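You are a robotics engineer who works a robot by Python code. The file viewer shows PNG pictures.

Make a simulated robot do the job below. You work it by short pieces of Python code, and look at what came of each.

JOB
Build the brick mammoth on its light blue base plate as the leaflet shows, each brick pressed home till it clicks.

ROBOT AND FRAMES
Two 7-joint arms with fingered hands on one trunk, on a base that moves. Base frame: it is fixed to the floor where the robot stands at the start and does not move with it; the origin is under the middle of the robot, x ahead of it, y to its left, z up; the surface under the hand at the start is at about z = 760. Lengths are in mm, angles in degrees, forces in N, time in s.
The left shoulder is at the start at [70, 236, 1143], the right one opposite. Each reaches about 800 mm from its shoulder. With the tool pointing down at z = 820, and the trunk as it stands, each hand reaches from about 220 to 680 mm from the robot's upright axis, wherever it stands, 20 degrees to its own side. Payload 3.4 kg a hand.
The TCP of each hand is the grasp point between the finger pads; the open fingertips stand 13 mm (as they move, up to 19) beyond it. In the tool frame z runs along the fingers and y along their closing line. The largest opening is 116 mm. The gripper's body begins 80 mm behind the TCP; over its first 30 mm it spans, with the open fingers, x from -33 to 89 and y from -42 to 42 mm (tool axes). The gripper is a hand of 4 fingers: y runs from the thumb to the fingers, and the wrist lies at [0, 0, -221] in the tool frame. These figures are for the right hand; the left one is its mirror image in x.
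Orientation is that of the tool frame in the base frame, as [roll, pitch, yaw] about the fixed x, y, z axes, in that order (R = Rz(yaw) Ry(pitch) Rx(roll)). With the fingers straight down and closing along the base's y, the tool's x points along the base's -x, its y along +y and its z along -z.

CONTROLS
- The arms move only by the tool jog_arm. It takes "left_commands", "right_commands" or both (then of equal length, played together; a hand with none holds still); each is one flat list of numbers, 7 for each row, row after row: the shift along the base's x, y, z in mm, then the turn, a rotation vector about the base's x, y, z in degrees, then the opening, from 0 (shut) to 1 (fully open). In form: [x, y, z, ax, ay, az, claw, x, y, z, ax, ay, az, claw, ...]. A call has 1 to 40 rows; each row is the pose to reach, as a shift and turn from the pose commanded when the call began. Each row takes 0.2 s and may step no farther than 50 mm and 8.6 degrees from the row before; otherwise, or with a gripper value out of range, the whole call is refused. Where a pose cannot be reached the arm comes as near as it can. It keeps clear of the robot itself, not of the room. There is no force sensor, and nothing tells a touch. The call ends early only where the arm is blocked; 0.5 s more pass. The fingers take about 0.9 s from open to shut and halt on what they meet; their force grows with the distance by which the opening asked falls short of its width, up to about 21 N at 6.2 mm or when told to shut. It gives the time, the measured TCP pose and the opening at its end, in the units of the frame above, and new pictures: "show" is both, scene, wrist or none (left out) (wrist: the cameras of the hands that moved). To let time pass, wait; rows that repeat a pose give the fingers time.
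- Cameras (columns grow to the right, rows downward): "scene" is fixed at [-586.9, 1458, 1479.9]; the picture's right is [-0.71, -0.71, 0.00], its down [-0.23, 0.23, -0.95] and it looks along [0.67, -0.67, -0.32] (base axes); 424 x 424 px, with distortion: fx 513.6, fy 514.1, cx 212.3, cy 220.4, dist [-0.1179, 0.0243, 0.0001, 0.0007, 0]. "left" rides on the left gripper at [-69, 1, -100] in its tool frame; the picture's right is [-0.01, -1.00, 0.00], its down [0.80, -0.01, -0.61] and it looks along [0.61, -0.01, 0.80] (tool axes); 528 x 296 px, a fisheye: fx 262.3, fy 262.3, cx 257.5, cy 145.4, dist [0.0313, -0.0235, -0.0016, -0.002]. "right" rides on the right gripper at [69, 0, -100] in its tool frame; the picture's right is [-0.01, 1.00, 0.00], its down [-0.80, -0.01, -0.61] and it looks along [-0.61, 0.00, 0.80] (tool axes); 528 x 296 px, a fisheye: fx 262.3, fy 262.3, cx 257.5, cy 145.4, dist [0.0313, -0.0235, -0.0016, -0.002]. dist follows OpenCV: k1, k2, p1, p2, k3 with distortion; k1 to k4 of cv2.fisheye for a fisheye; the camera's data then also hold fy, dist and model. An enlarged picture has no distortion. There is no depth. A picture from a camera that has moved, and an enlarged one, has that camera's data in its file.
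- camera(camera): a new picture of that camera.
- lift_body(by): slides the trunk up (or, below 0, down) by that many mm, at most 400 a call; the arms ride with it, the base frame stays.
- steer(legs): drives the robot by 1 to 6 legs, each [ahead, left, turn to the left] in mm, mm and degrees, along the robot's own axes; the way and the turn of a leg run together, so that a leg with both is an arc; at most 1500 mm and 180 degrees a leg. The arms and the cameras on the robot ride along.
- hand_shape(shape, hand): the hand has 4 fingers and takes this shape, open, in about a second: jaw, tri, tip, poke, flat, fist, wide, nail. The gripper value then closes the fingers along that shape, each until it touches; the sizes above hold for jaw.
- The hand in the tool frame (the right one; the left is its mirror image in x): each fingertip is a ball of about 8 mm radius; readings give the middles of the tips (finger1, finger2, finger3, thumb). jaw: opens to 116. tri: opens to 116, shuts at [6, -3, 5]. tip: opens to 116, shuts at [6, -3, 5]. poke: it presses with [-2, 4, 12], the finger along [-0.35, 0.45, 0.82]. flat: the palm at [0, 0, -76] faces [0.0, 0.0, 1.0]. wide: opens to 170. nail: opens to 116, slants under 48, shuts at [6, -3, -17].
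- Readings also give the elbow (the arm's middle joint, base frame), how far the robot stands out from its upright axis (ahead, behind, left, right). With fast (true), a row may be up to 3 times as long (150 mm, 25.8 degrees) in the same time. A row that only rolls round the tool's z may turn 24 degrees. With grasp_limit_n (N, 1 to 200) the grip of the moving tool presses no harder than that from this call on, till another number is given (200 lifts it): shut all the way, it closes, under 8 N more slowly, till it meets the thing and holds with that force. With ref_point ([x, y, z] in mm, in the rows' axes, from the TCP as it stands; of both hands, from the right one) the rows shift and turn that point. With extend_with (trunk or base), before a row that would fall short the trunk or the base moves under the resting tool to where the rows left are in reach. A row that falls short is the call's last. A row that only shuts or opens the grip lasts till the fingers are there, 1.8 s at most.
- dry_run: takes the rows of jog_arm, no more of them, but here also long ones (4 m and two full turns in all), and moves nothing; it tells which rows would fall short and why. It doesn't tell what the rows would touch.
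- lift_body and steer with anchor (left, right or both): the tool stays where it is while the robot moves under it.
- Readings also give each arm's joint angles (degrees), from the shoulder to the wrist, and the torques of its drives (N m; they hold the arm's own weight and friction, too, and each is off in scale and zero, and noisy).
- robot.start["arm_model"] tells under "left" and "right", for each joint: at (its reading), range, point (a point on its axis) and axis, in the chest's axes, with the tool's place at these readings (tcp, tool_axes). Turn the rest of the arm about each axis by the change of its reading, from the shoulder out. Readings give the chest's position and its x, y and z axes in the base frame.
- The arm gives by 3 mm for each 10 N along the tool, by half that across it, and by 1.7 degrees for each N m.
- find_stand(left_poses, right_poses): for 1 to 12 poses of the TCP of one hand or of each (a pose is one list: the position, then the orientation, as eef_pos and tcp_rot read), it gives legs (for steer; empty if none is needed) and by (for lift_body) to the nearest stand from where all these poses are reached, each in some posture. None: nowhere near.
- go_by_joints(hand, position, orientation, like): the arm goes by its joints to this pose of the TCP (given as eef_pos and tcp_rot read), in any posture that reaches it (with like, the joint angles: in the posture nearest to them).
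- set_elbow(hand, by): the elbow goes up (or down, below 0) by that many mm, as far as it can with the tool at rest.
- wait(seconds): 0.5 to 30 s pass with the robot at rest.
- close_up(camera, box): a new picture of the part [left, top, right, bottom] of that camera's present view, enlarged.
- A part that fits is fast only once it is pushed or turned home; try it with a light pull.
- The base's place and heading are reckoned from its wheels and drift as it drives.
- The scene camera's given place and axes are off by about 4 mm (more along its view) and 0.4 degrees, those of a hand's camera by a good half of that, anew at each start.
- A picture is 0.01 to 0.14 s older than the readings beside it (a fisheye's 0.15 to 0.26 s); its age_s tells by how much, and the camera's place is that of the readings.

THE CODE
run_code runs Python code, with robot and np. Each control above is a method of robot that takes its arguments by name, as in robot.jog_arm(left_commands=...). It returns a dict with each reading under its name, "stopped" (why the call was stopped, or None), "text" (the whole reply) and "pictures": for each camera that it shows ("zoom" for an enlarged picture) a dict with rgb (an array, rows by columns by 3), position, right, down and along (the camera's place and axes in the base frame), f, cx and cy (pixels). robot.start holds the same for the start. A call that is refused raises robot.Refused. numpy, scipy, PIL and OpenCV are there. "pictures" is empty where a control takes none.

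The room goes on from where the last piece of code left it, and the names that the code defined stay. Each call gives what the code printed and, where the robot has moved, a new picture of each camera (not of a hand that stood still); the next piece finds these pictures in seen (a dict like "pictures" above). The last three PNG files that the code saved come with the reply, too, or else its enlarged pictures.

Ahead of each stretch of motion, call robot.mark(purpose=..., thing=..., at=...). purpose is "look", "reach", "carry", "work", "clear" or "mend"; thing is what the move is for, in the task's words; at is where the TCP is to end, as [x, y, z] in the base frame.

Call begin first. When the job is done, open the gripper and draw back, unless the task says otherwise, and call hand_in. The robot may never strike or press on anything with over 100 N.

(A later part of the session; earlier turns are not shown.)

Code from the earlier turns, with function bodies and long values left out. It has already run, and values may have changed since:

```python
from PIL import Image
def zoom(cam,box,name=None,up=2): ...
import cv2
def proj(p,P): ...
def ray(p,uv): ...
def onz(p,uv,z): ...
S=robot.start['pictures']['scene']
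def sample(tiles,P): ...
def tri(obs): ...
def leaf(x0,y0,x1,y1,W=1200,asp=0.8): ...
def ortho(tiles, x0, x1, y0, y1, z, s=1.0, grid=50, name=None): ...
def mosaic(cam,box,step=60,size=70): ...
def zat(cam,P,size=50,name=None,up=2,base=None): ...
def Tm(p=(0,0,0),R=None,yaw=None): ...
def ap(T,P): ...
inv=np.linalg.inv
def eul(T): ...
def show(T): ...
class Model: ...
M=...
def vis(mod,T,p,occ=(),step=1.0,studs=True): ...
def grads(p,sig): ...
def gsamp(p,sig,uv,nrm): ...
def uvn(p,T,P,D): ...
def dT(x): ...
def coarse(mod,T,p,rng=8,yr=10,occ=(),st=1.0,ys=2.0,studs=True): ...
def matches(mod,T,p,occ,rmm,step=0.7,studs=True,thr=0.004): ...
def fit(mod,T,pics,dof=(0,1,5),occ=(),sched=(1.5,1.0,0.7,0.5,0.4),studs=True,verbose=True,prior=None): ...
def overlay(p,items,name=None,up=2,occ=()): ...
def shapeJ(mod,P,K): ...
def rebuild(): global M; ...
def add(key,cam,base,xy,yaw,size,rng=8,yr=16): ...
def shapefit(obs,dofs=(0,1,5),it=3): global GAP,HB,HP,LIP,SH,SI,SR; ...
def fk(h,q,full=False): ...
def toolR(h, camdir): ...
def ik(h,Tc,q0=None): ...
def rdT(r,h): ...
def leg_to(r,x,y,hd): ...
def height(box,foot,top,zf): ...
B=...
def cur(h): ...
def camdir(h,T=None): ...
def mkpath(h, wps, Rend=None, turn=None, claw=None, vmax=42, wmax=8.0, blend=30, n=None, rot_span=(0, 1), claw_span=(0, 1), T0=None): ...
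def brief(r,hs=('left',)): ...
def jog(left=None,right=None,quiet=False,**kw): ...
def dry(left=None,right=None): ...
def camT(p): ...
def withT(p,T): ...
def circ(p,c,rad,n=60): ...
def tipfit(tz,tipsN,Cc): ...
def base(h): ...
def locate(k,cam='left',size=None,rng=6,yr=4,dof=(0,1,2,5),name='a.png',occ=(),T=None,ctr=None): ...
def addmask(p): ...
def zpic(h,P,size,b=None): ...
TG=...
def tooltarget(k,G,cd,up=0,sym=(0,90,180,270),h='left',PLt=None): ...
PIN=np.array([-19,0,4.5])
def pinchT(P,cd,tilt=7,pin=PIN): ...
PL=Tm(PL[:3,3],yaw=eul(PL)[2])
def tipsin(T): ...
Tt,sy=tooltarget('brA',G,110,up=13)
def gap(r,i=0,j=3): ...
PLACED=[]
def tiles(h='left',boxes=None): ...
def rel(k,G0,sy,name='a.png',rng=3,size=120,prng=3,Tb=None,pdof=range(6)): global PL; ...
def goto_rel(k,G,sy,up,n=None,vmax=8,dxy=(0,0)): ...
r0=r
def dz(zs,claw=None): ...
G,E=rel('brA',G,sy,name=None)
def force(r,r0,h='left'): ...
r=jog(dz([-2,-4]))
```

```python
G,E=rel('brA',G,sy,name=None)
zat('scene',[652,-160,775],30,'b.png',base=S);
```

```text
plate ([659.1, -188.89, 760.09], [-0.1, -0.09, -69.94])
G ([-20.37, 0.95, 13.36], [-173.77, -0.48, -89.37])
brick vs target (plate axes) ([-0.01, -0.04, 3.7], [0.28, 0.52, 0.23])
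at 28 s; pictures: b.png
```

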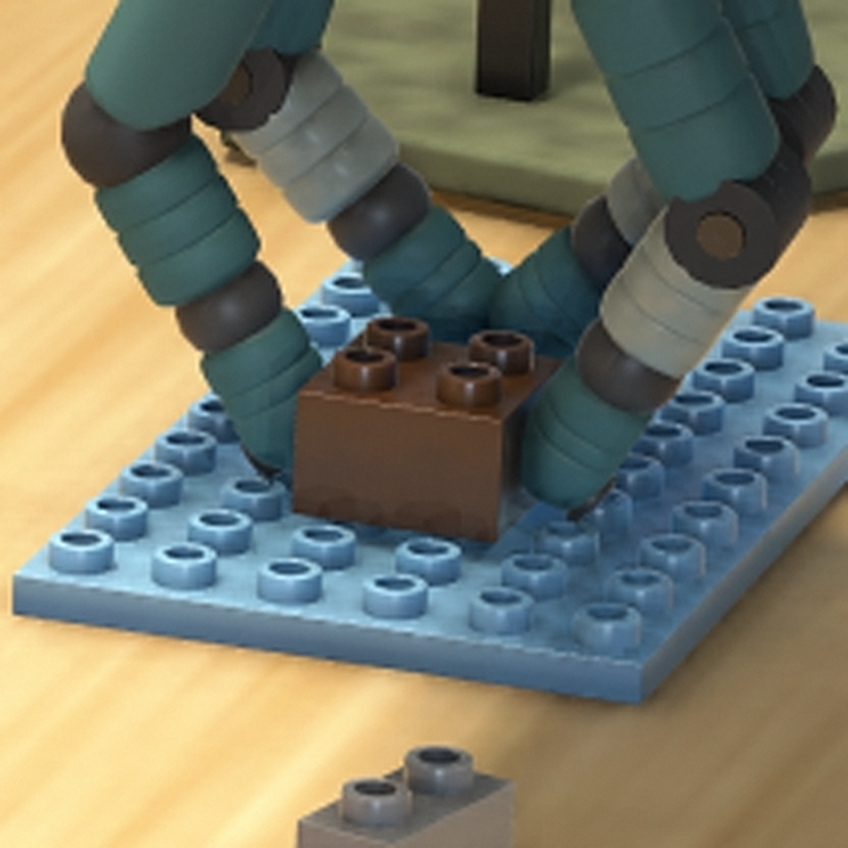

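```python
r=jog(dz([-2,-4.5]));print(r['left_joint torques'],force(r,r0))
```

```text
left [655.2, -176.5, 785.1] [-179.3, -5.5, -69.2] w 26.6 q [62.3, 17.0, -86.1, 98.2, -117.0, 83.7, 86.2] tips [[-18.8, 21.3, 2.9], [18.7, 5.7, 0.1], [19.4, -6.0, -0.4], [-18.6, -20.4, 2.8]]
t 29.3 stopped None chest [271.1, -252.5, 1143.1]
[-1.5, 1.69, -7.69, -2.9, 0.36, -0.1, 0.16] (array([ 0. ,  1.6, 39.2]), 38.3)
at 29 s; pictures: scene
```

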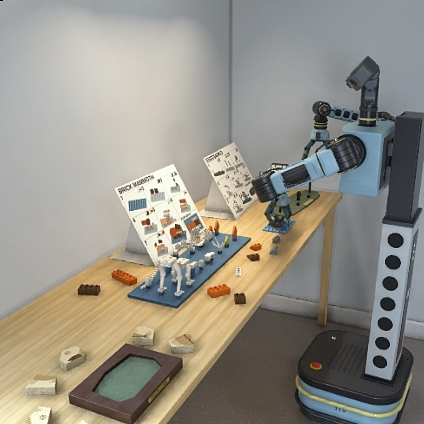

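```python
G,E=rel('brA',G,sy,name=None)
zat('scene',[652,-160,775],30,'b.png',base=S);
```

```text
plate ([658.91, -188.95, 760.05], [-0.16, -0.0, -70.0])
G ([-20.37, 0.72, 13.2], [-173.91, -0.62, -89.45])
brick vs target (plate axes) ([0.03, -0.08, 3.55], [0.29, 0.6, 0.26])
at 29 s; pictures: b.png
```

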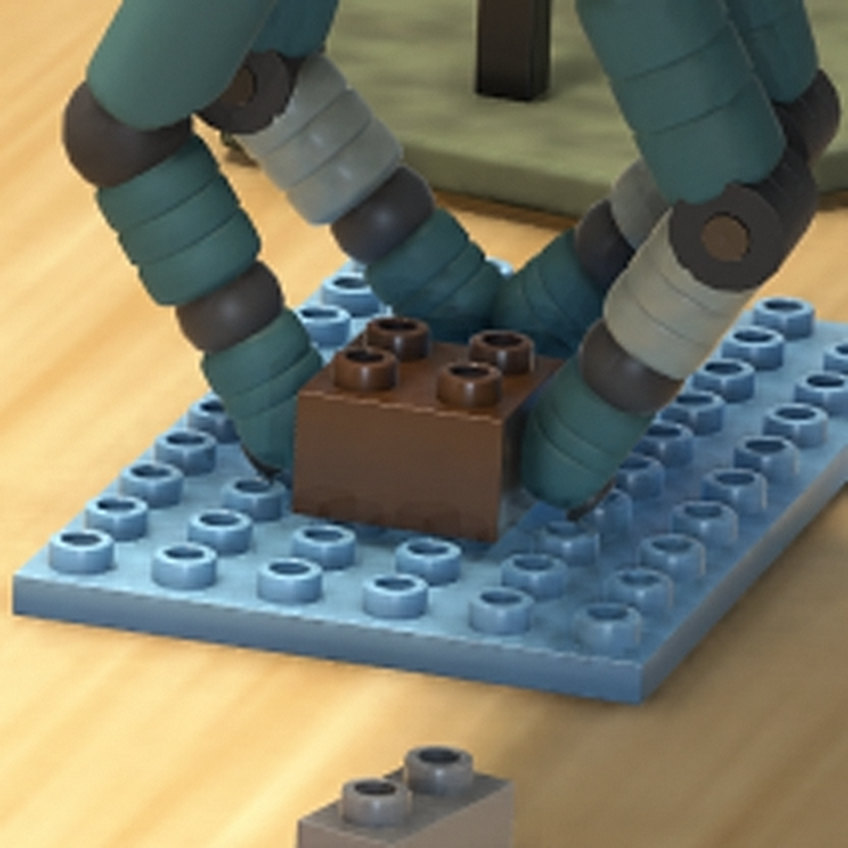

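```python
ps=zat('scene',[652,-160,772],22,'a.png',base=S)
Rb=robot.camera(camera='right')['pictures']['right']
zat('right',ap(PL,[-32,0,12]),50,'b.png',base=Rb);
```

```text
at 29 s; pictures: a.png, b.png
```

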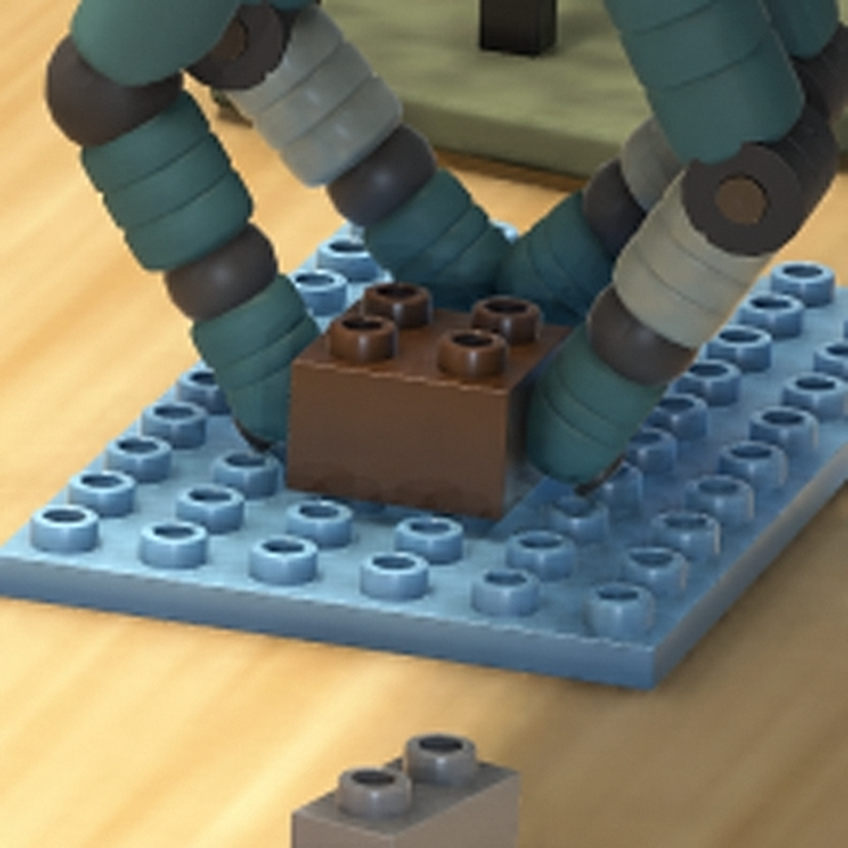

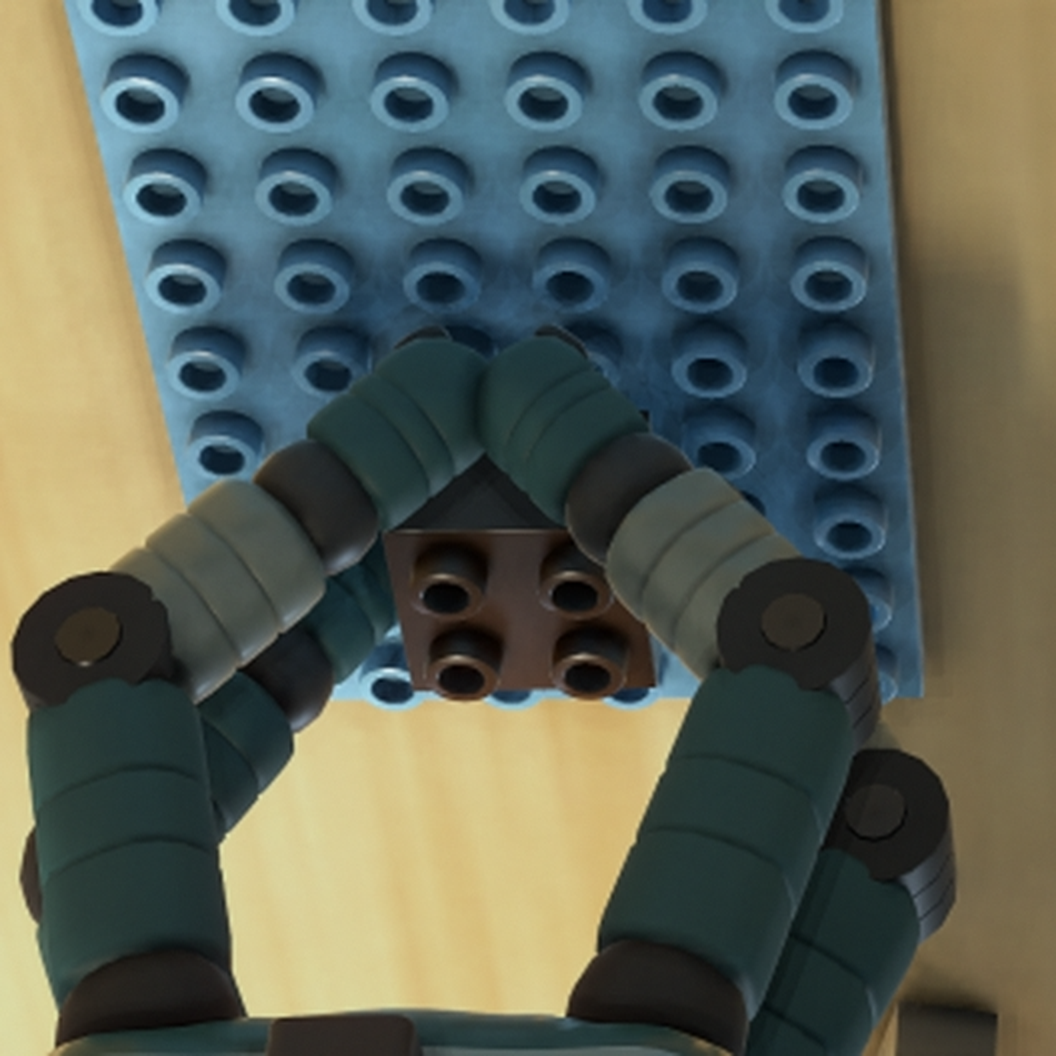

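```python
def sideview(k,sy,E0,cam='scene',name=None,dof=(0,1,2),pics=None):
    m=M[B[k][0]]
    b=S if cam=='scene' else robot.camera(camera='right')['pictures']['right']
    P0=PLS[cam];p=addmask(zat(cam,ap(P0,[0,0,20]),70 if cam=='scene' else 80,base=b))
    occ=[(m,P0@E0)]+[(M[B[j][0]],P0@TG[j]) for j in PLACED]
    P_=coarse(M['plate'],P0,p,6,1,occ,ys=1.0);occ=[(m,P_@E0)]+[(M[B[j][0]],P_@TG[j]) for j in PLACED]
    P_=fit(M['plate'],P_,p,dof=(0,1,2,5),occ=occ,verbose=False);PLS[cam]=P_
    return p,P_
PLS={'scene':Tm([654,-181,759],yaw=-69.4),'right':PL.copy()}
E0=TG['brA']@Tm([0,0,3.6])
pS,PS=sideview('brA',sy,E0,'scene');pR,PR=sideview('brA',sy,E0,'right')
print(show(PS),show(PR))
qS=withT(pS,inv(PS)@camT(pS));qR=withT(pR,inv(PR)@camT(pR))
Tb=fit(M['b22'],E0,qS,dof=(2,));Tb=fit(M['b22'],E0,qR,dof=(1,2))
Tb=fit(M['b22'],E0,[qS,qR],dof=(0,1,2,5))
overlay(qS,[(M['b22'],Tb),(M['plate'],np.eye(4))],'a.png');overlay(qR,[(M['b22'],Tb),(M['plate'],np.eye(4))],'b.png');
```

```text
([656.48, -183.25, 756.56], [0.0, 0.0, -69.29]) ([659.11, -188.34, 758.59], [-0.16, -0.0, -69.81])
fit ([-32.0, 0.0, 9.92], [0.0, 0.0, 0.0]) n 479 med px 0.42
fit ([-32.0, 0.0, 9.72], [0.0, 0.0, 0.0]) n 399 med px 0.51
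fit ([-31.84, -0.0, 9.85], [0.0, 0.0, 0.29]) n 877 med px 0.43
at 29 s; pictures: a.png, b.png
```

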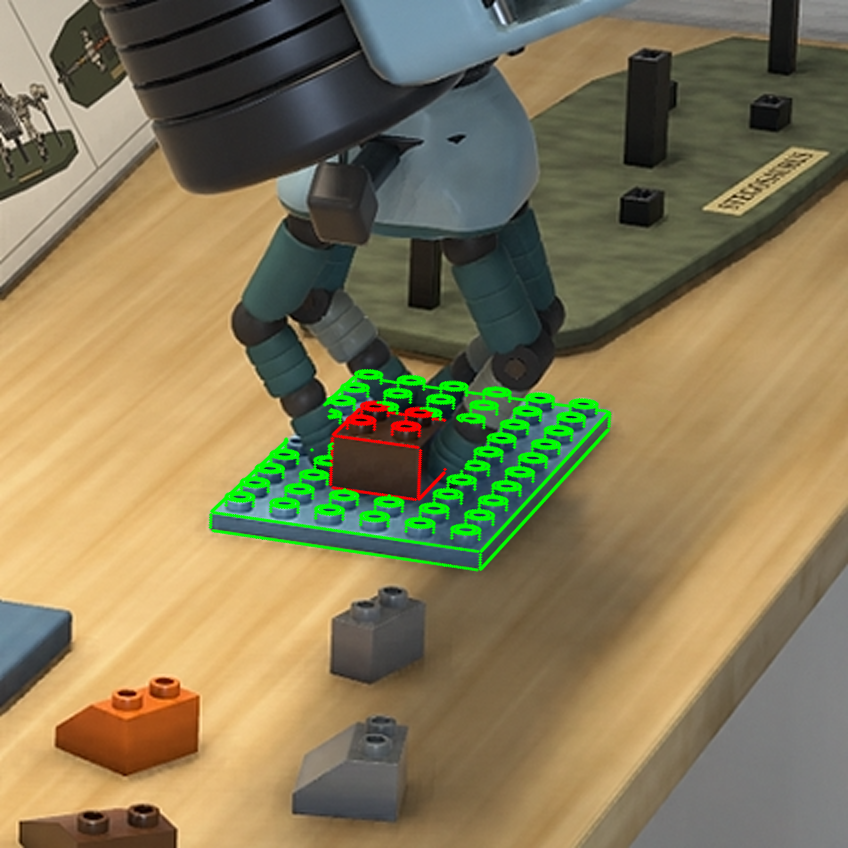

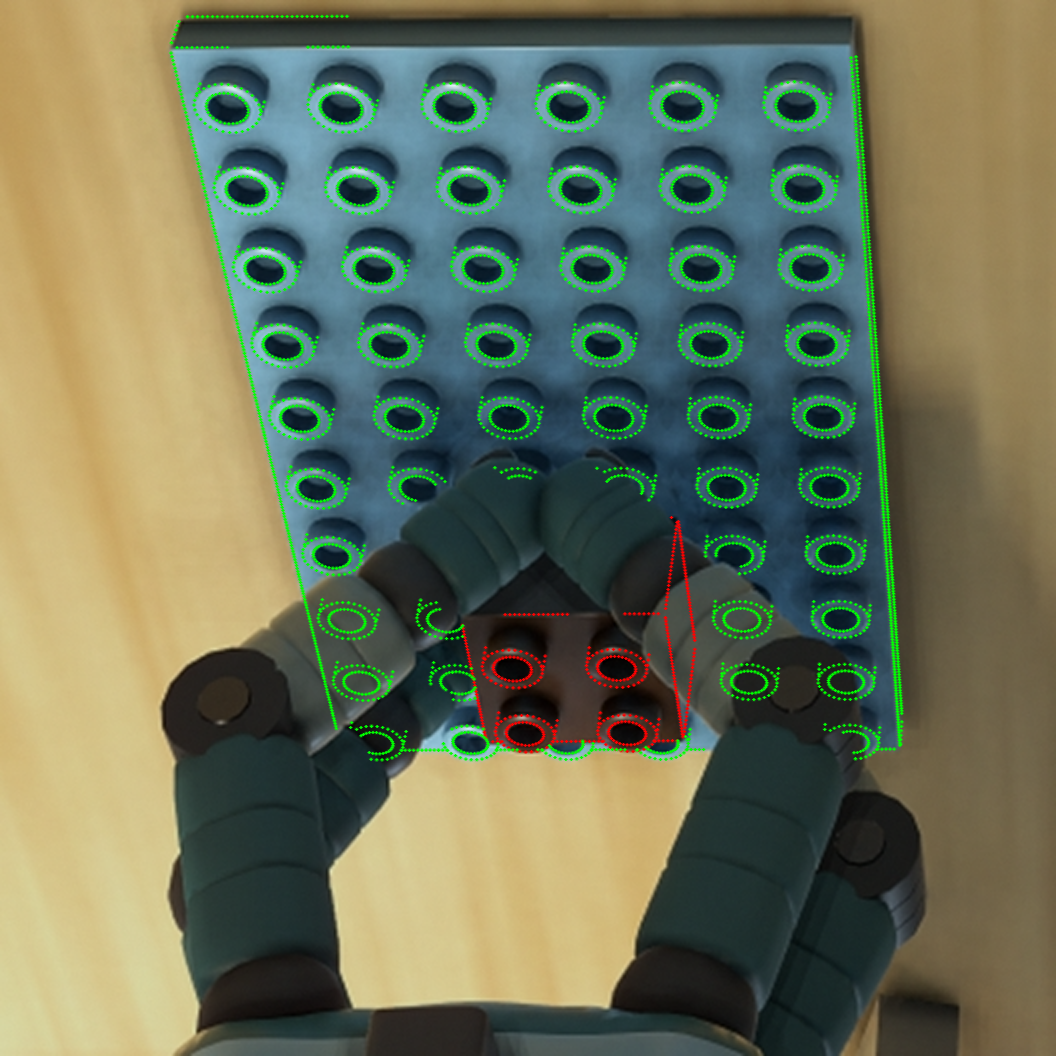

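```python
r=jog(dz([7,14,19.5])+dz([19.8],0.30)+dz([19.8],0.37));print(r['left_joint torques'],force(r,r0))
```

```text
left [655.1, -174.9, 787.9] [179.9, -6.5, -68.9] w 41.2 q [62.2, 18.3, -85.5, 99.9, -116.3, 83.5, 86.5] tips [[-18.9, 29.4, 5.4], [19.7, 29.0, 3.4], [18.7, -29.5, 4.1], [-18.9, -28.5, 4.5]]
t 31.5 stopped None chest [275.7, -251.8, 1143.0]
[8.15, -0.93, 6.49, 2.35, -0.05, -0.12, 0.02] (array([-0.1,  0.8,  1.4]), 1.0)
at 32 s; pictures: scene, left
```

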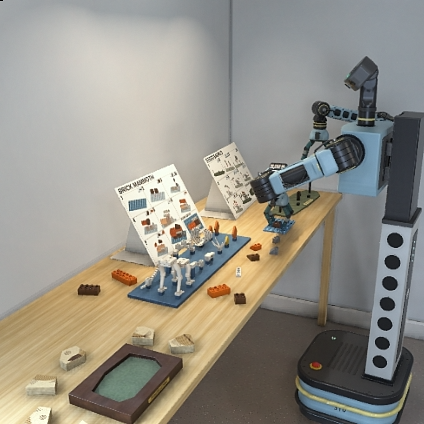

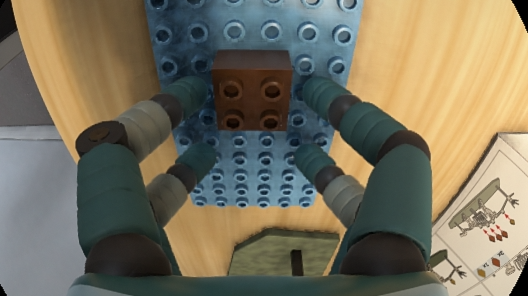

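```python
G2,E=rel('brA',G,sy,name=None,Tb=PL@TG['brA']@Tm([0,0,3],yaw=sy))
zat('scene',[652,-160,775],30,'b.png',base=S);
```

```text
plate ([658.21, -187.53, 760.01], [-0.19, -0.17, -69.05])
G ([-21.02, 1.55, 15.63], [-173.17, 0.29, -90.02])
brick vs target (plate axes) ([0.02, -0.05, 3.68], [0.38, 0.5, 0.2])
at 32 s; pictures: b.png
```

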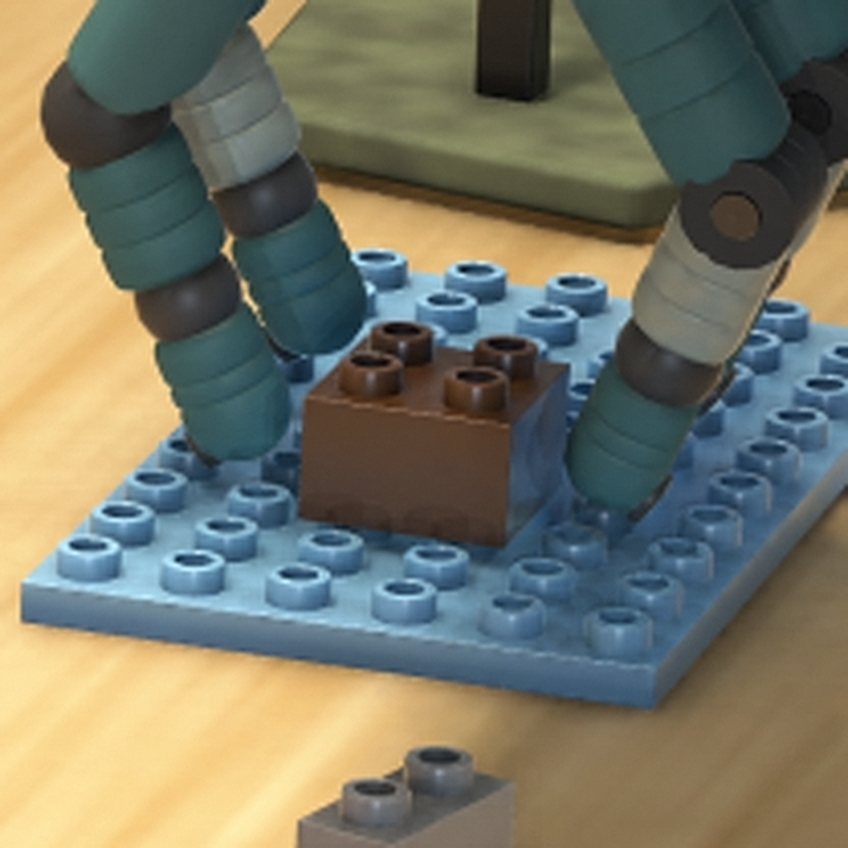

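```python
def toppress_pose(k,h,off=(0,0),cd=None,tilt=7):
    # near pair's centre h mm over the seated brick's bottom
    P=ap(PL,TG[k][:3,3]+[off[0],off[1],h]);cd=eul(PL)[2]+180 if cd is None else cd
    return pinchT(P,cd,tilt)
T0=cur('left');Ta=toppress_pose('brA',19.2+3.7+12.4+3);Tb=toppress_pose('brA',19.2+3.7+12-9)
da=Ta[:3,3]-T0[:3,3];db=Tb[:3,3]-T0[:3,3];print(da,db)
robot.mark(purpose='work',thing='brown 2x2 brick',at=list(toppress_pose('brA',19.2+12)[:3,3]))
rows=[list(da*0.5)+[0,0,0,0.37],list(da)+[0,0,0,0.37],list(da)+[0,0,0,0.0]]+[list(da+(db-da)*f)+[0,0,0,0] for f in (0.25,0.5,0.75,1)]
r=jog(rows);print(force(r,r0))
```

```text
[-1.6934281   0.33556648 23.50043563] [-1.71855954  0.28657987 11.10055786]
left [653.9, -175.2, 804.7] [179.9, -6.2, -68.9] w 0.1 q [63.5, 18.4, -84.2, 101.1, -114.7, 85.6, 87.1] tips [[-18.8, 4.3, 4.2], [18.7, 3.8, 3.5], [18.2, -5.2, 3.9], [-19.4, -4.2, 4.4]]
t 35.2 stopped None chest [273.2, -252.8, 1144.1]
(array([-2.4,  0.9, 15.5]), 13.7)
at 35 s; pictures: scene, left
```

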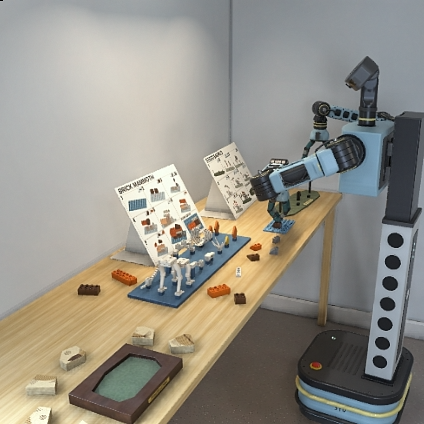

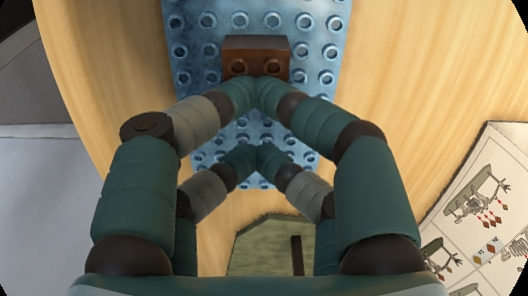

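```python
G2,E=rel('brA',G,sy,name='a.png',Tb=PL@TG['brA']@Tm([0,0,2],yaw=sy))
zat('scene',[652,-160,775],30,'b.png',base=S);
```

```text
plate ([658.09, -187.51, 759.26], [-0.18, -0.0, -69.13])
G ([-23.18, 0.47, 35.98], [-173.18, -0.47, -89.57])
brick vs target (plate axes) ([-0.15, -0.16, 0.77], [-0.34, 0.62, -0.27])
at 35 s; pictures: a.png, b.png
```

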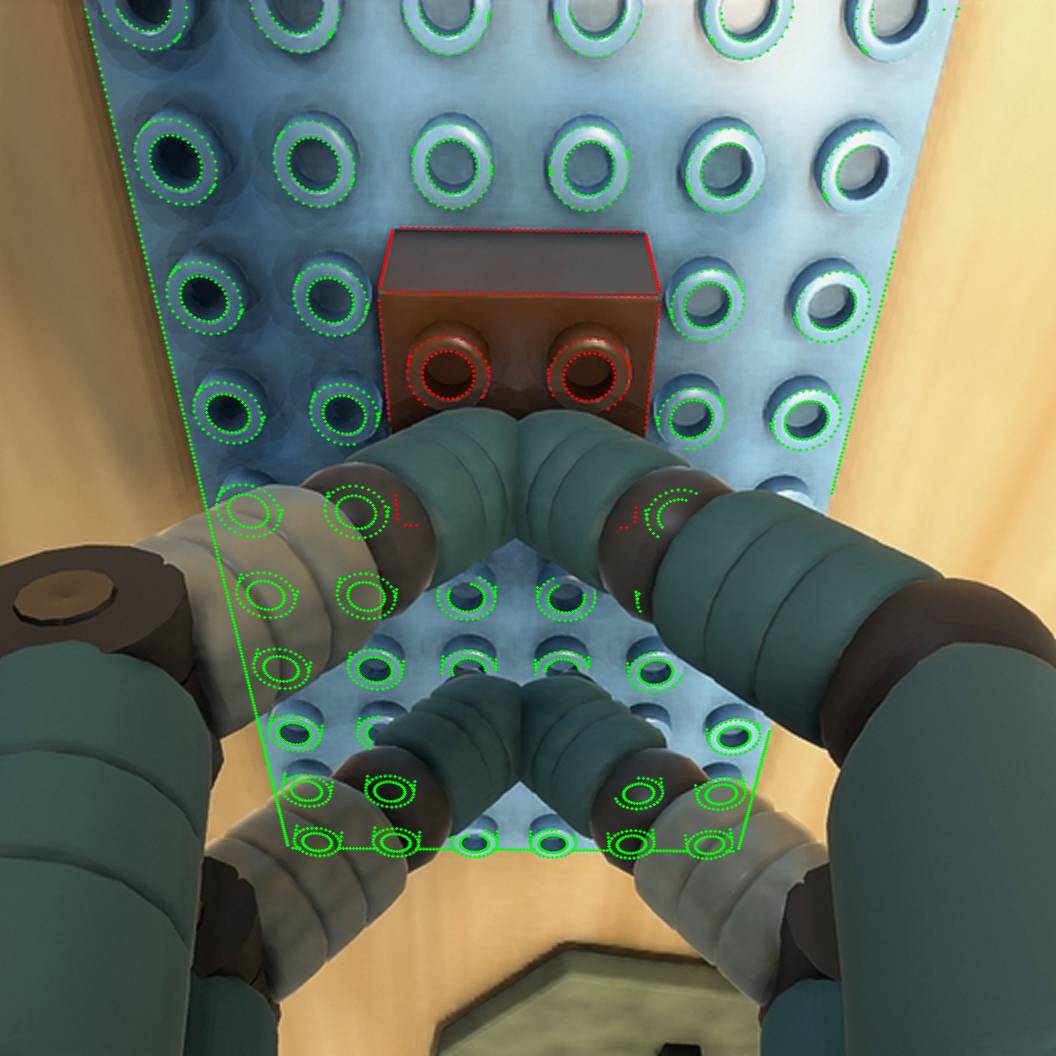

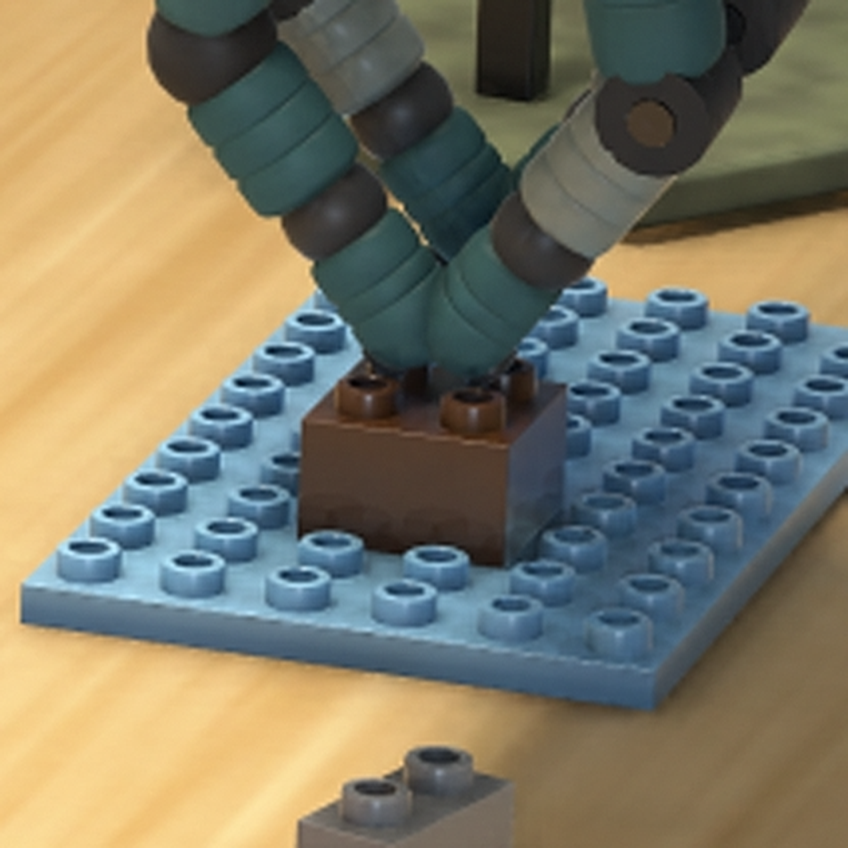

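```python
def seat(k,sy=0,z0=0.5,name=None,cams=('scene','right'),dof=(0,1,2,3,4,5)):
    E0=TG[k]@Tm([0,0,z0]);m=M[B[k][0]];qs=[]
    for cam in cams:
        p,P_=sideview(k,sy,E0,cam);qs.append(withT(p,inv(P_)@camT(p)))
    occ=[(M[B[j][0]],TG[j]) for j in PLACED if j!=k]+[(M['plate'],np.eye(4))]
    out=[]
    for q in qs:out.append(round(float((fit(m,E0,q,dof=(2,),occ=occ,verbose=False)[2,3]-TG[k][2,3])),2))
    Tb=fit(m,E0,qs,dof=dof,occ=occ,verbose=False);print(k,'z by',cams,out,'joint',show(inv(TG[k])@Tb))
    if name:overlay(qs[0],[(m,Tb)],name,occ=occ)
    return Tb
seat('brA');
r=jog(dz([-2.5,-5]));print(force(r,r0))
```

```text
brA z by ('scene', 'right') [1.0, 0.45] joint ([-0.39, 0.08, 0.63], [-0.01, 1.89, -0.04])
left [653.7, -175.3, 804.3] [180.0, -6.1, -68.9] w 0.1 q [63.5, 18.2, -84.2, 100.9, -114.8, 85.7, 87.1] tips [[-18.8, 4.3, 4.2], [18.7, 3.8, 3.5], [18.2, -5.2, 3.9], [-19.0, -4.5, 3.7]]
t 35.9 stopped None chest [272.2, -252.2, 1144.9]
(array([-3.6,  3.3, 24.7]), 21.1)
at 36 s; pictures: scene, 302_zoom.png, 304_zoom.png
```

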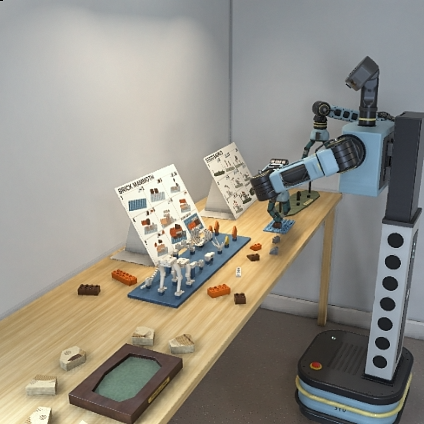

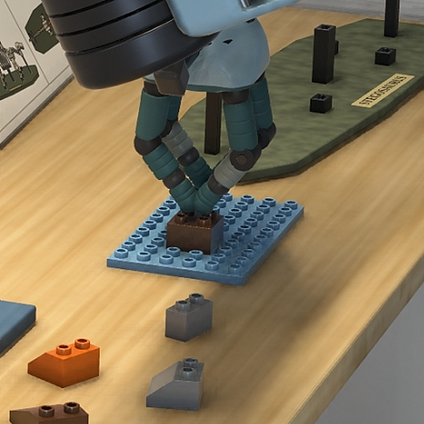

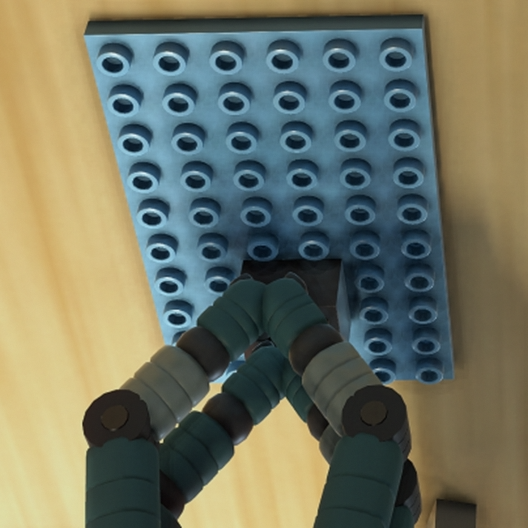

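```python
seat('brA');G2,E=rel('brA',G,sy,name=None,Tb=PL@TG['brA']@Tm([0,0,0.3],yaw=sy))
zat('scene',[652,-160,775],30,'b.png',base=S);
```

```text
brA z by ('scene', 'right') [0.86, 0.53] joint ([-0.65, 0.15, 0.5], [0.02, 1.6, -0.09])
plate ([658.18, -187.7, 759.15], [-0.1, -0.01, -69.12])
G ([-22.89, 0.29, 35.79], [-173.96, -0.47, -89.52])
brick vs target (plate axes) ([-0.14, -0.14, 0.73], [-0.32, -0.05, -0.31])
at 36 s; pictures: b.png
```

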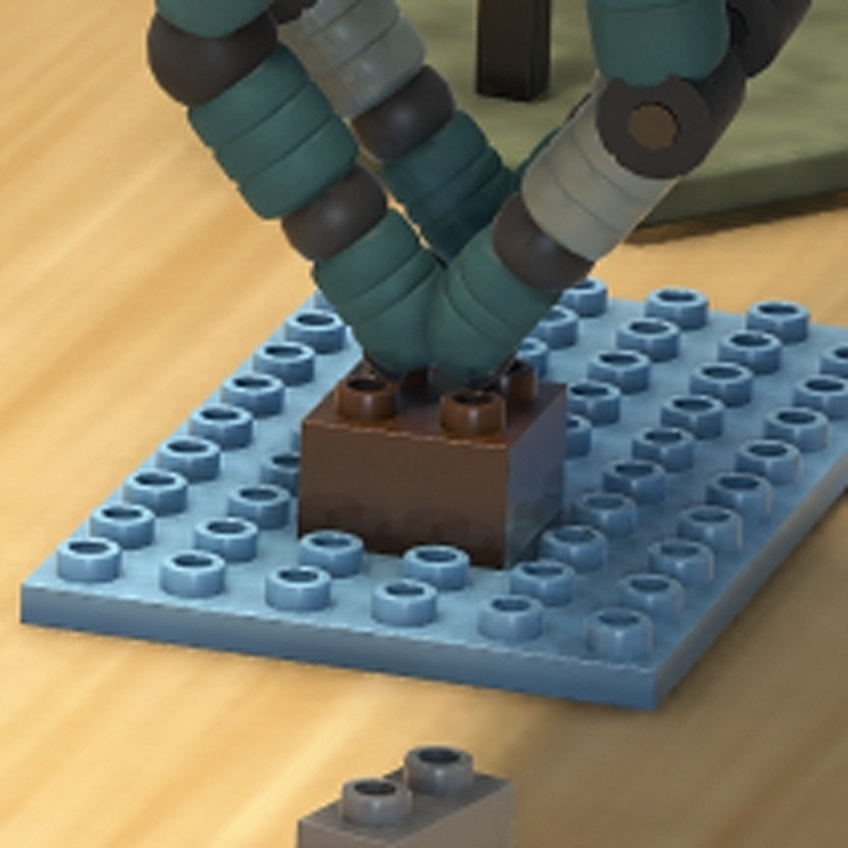

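```python
pre=zat('scene',[652,-160,775],30,base=S)['rgb'].astype(float)
r=jog(dz([-3,-6]));print(force(r,r0))
```

```text
left [653.5, -174.5, 804.5] [-179.7, -5.8, -68.7] w 0.1 q [63.5, 17.9, -84.4, 100.5, -115.1, 85.7, 87.1] tips [[-18.8, 4.3, 4.2], [18.7, 3.8, 3.5], [18.2, -5.2, 3.9], [-17.7, -5.2, 4.3]]
t 36.6 stopped None chest [271.1, -251.2, 1144.6]
(array([-2.5,  4.3, 37.3]), 33.7)
at 37 s; pictures: scene, 319_zoom.png
```

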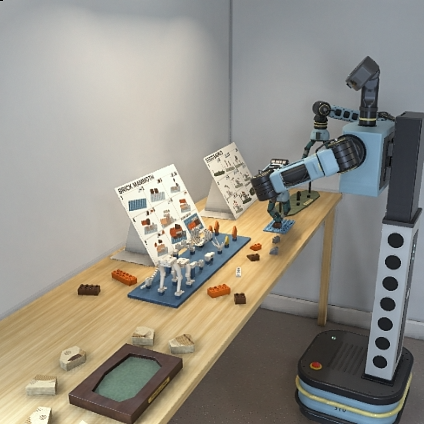

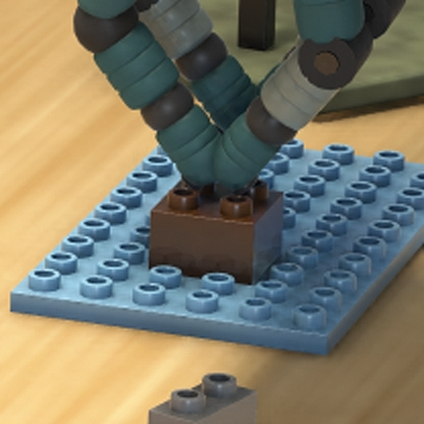

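```python
seat('brA');G2,E=rel('brA',G,sy,name=None,Tb=PL@TG['brA']@Tm([0,0,0.3],yaw=sy))
post=zat('scene',[652,-160,775],30,base=S)['rgb'].astype(float)
Image.fromarray(cv2.resize(np.hstack([pre,post,np.clip(128+3*(post-pre),0,255)]).astype(np.uint8),None,fx=1.5,fy=1.5,interpolation=cv2.INTER_CUBIC)).save('b.png')
```

```text
brA z by ('scene', 'right') [0.81, 0.6] joint ([-0.67, 0.1, 0.58], [0.01, 1.41, -0.01])
plate ([658.25, -186.57, 760.06], [-0.08, 0.05, -68.87])
G ([-22.85, 0.22, 35.21], [-174.17, -0.77, -89.55])
brick vs target (plate axes) ([-0.15, -0.18, 0.67], [-0.34, -0.02, -0.33])
at 37 s; pictures: b.png
```

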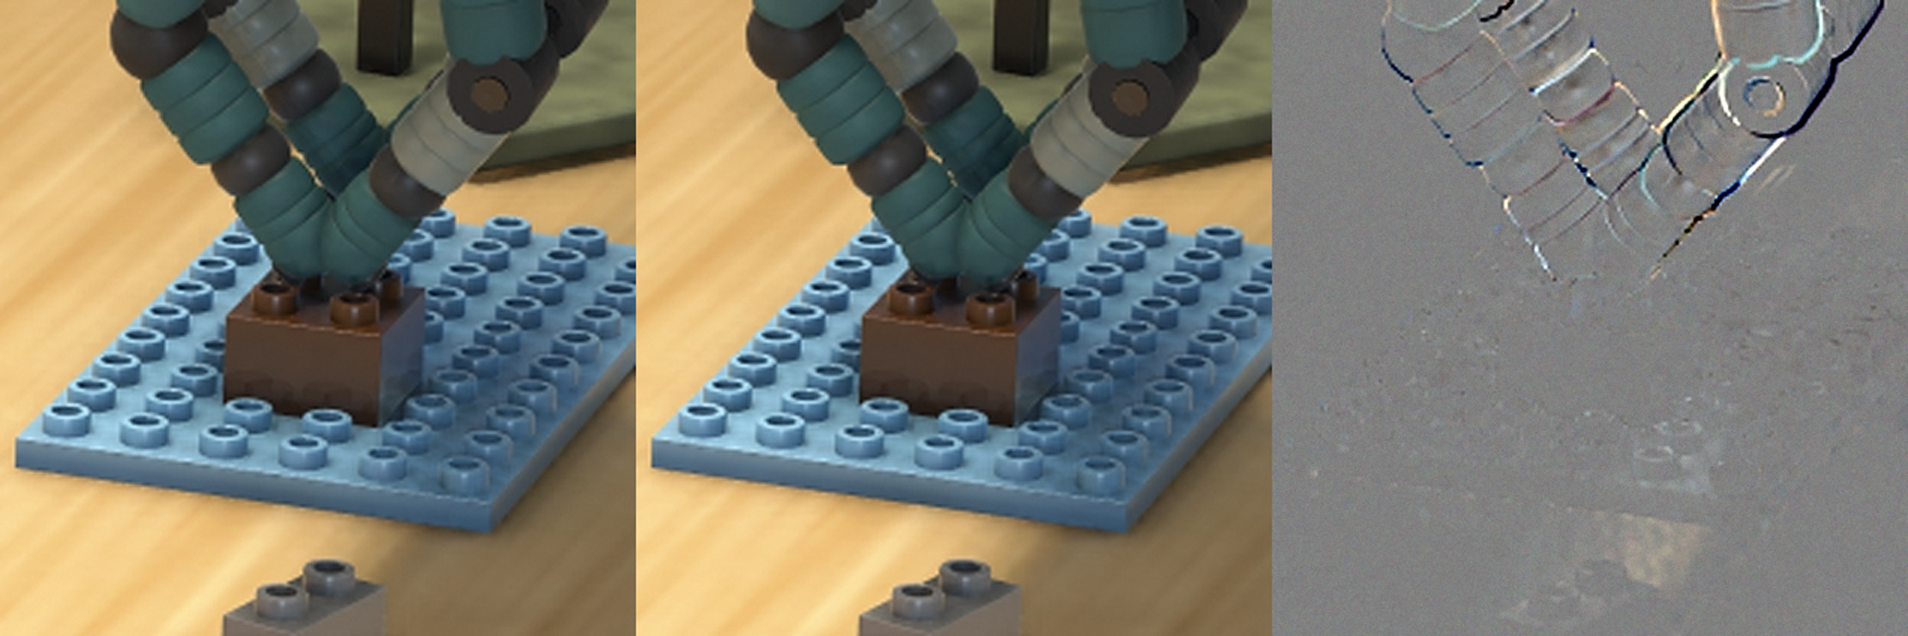

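```python
robot.mark(purpose='clear',thing='brown 2x2 brick',at=list(cur('left')[:3,3]+[0,0,15]))
r=jog([[0,0,9,0,0,0,0],[0,0,20,0,0,0,0.0],[0,0,28,0,0,0,0.25],[0,0,32,0,0,0,0.45]]);print(force(r,r0))
```

```text
left [653.6, -175.7, 819.7] [180.0, -6.5, -68.8] w 50.9 q [64.6, 18.7, -82.9, 103.0, -113.5, 87.2, 88.0] tips [[-18.5, 32.9, 5.6], [19.9, 33.0, 4.7], [18.8, -33.5, 4.9], [-19.0, -34.3, 4.6]]
t 38.0 stopped None chest [275.3, -252.3, 1143.6]
(array([-0.2,  0.3,  0.8]), 0.6)
at 38 s; pictures: scene, right, left
```

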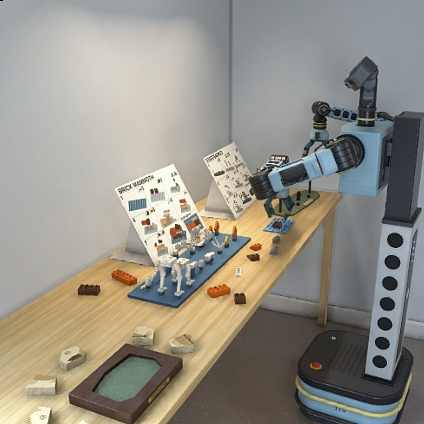

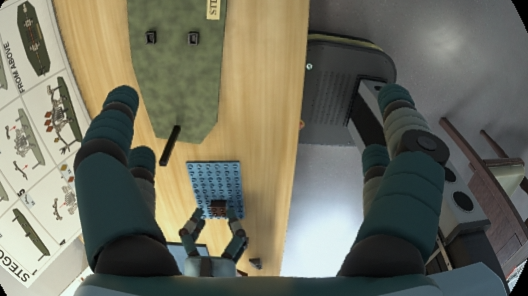

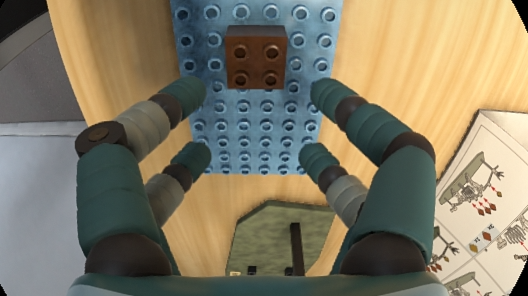

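```python
seat('brA');G2,E=rel('brA',G,sy,name='a.png',Tb=PL@TG['brA']@Tm([0,0,0.3],yaw=sy),size=90)
zat('scene',[652,-160,775],24,'b.png',base=S);
zat('right',ap(PL,[-32,0,12]),44,'c.png',base=Rb);
```

```text
brA z by ('scene', 'right') [0.62, 0.34] joint ([-0.01, 0.19, 0.43], [0.24, 0.28, -0.31])
plate ([657.9, -187.72, 759.48], [-0.09, -0.15, -68.95])
G ([-25.25, 0.27, 50.68], [-173.79, -0.24, -89.93])
brick vs target (plate axes) ([-0.09, -0.02, 0.7], [-0.15, -0.14, 0.05])
at 38 s; pictures: a.png, b.png, c.png
```

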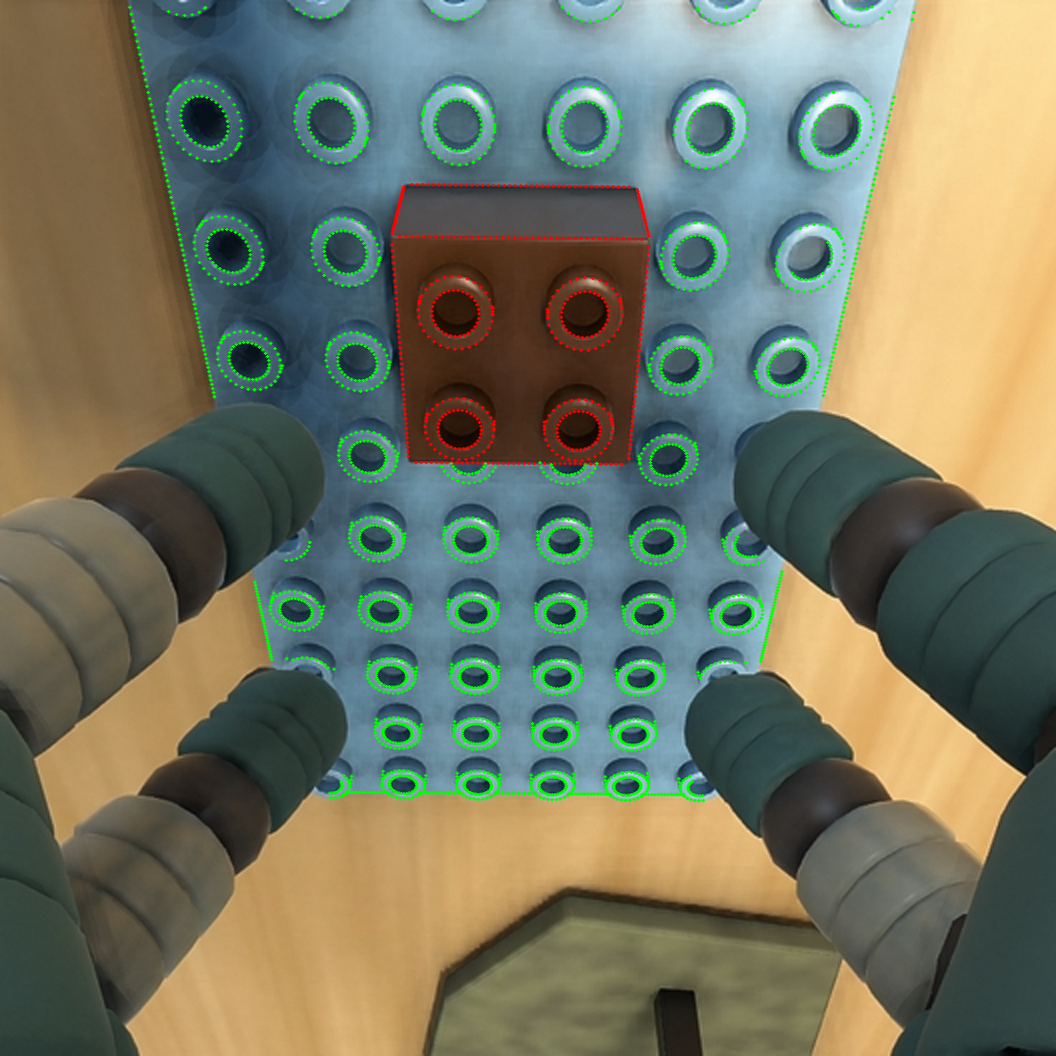

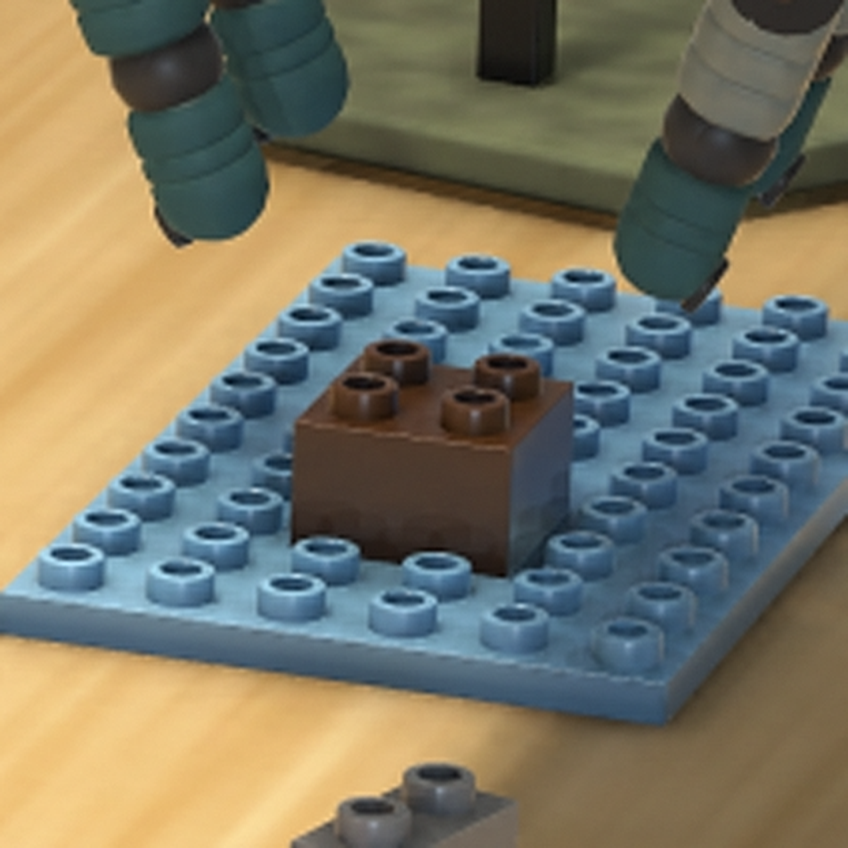

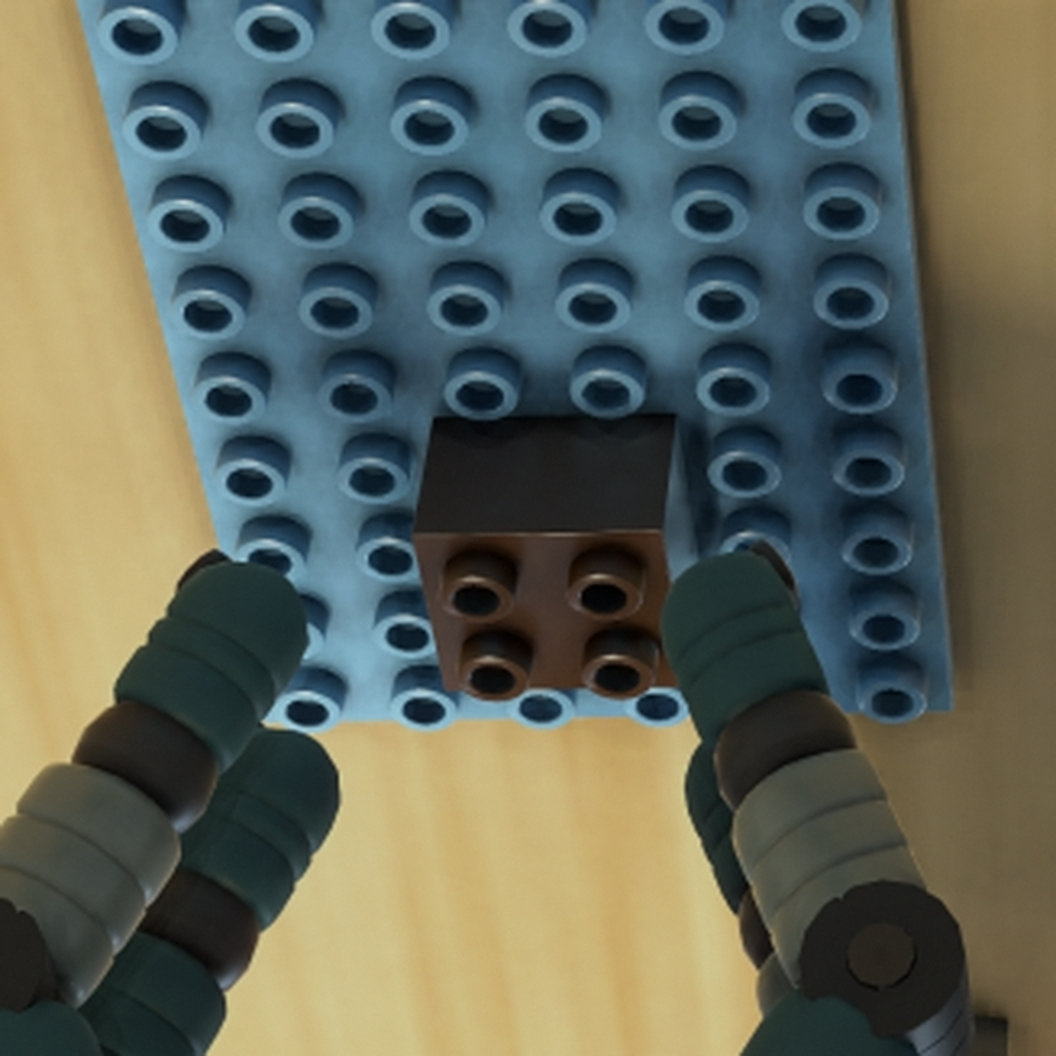

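```python
PLACED=['brA']
def near(a,ref,per):return a+per*round((ref-a)/per)
TB=B['brB'][1];print(show(TB));cd=near(eul(TB)[2],50,90)
Tt=pinchT([TB[0,3],TB[1,3],760+55],cd)
robot.mark(purpose='reach',thing='brown 2x2 brick',at=list(Tt[:3,3]-[0,0,40]))
p0=cur('left')[:3,3]
rows=mkpath('left',[[610,-60,865],[520,170,870],[Tt[0,3]+40,Tt[1,3]-30,860],Tt[:3,3]],Tt[:3,:3],claw=0.45,blend=80,vmax=48)
print(len(rows));t=dry(rows)
if t.startswith('every row'):r=jog(rows)
```

```text
([327.04, 432.39, 759.0], [0.0, 0.0, 50.67])
19
every row is in reach
left fingertips at the last pose, as now bent (base frame): [[302.0, 453.0, 814.0], [278.0, 424.0, 819.0], [330.0, 382.0, 819.0], [354.0, 411.0, 814.0]]
left [316.0, 417.3, 822.2] [-179.9, -7.1, -129.4] w 52.0 q [58.7, 111.0, -89.5, 87.3, -75.2, 69.1, -82.2] tips [[-19.3, 34.5, 4.8], [19.0, 32.8, 5.0], [19.0, -34.4, 4.3], [-19.0, -34.3, 4.6]]
t 43.0 stopped None chest [275.3, -249.7, 1140.8]
at 43 s; pictures: scene, left
```

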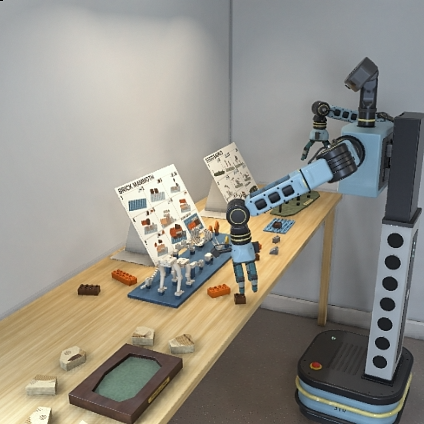

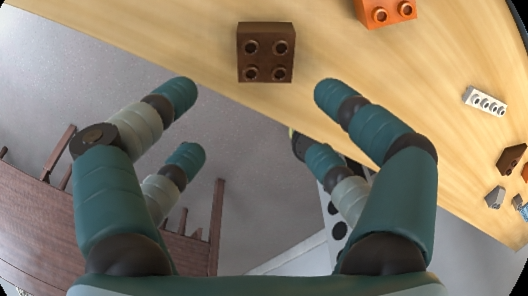

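```python
TB=locate('brB',rng=8,yr=6);print(show(inv(cur('left'))@TB))
zoom('left',[0,0,110,110],'b.png');zoom('left',[418,0,528,110],'c.png');
```

```text
fit ([331.59, 428.15, 760.3], [0.0, 0.0, 50.86]) n 526 med px 0.41
([-25.79, -5.06, 59.18], [-179.93, 7.1, 179.75])
at 43 s; pictures: a.png, b.png, c.png
```

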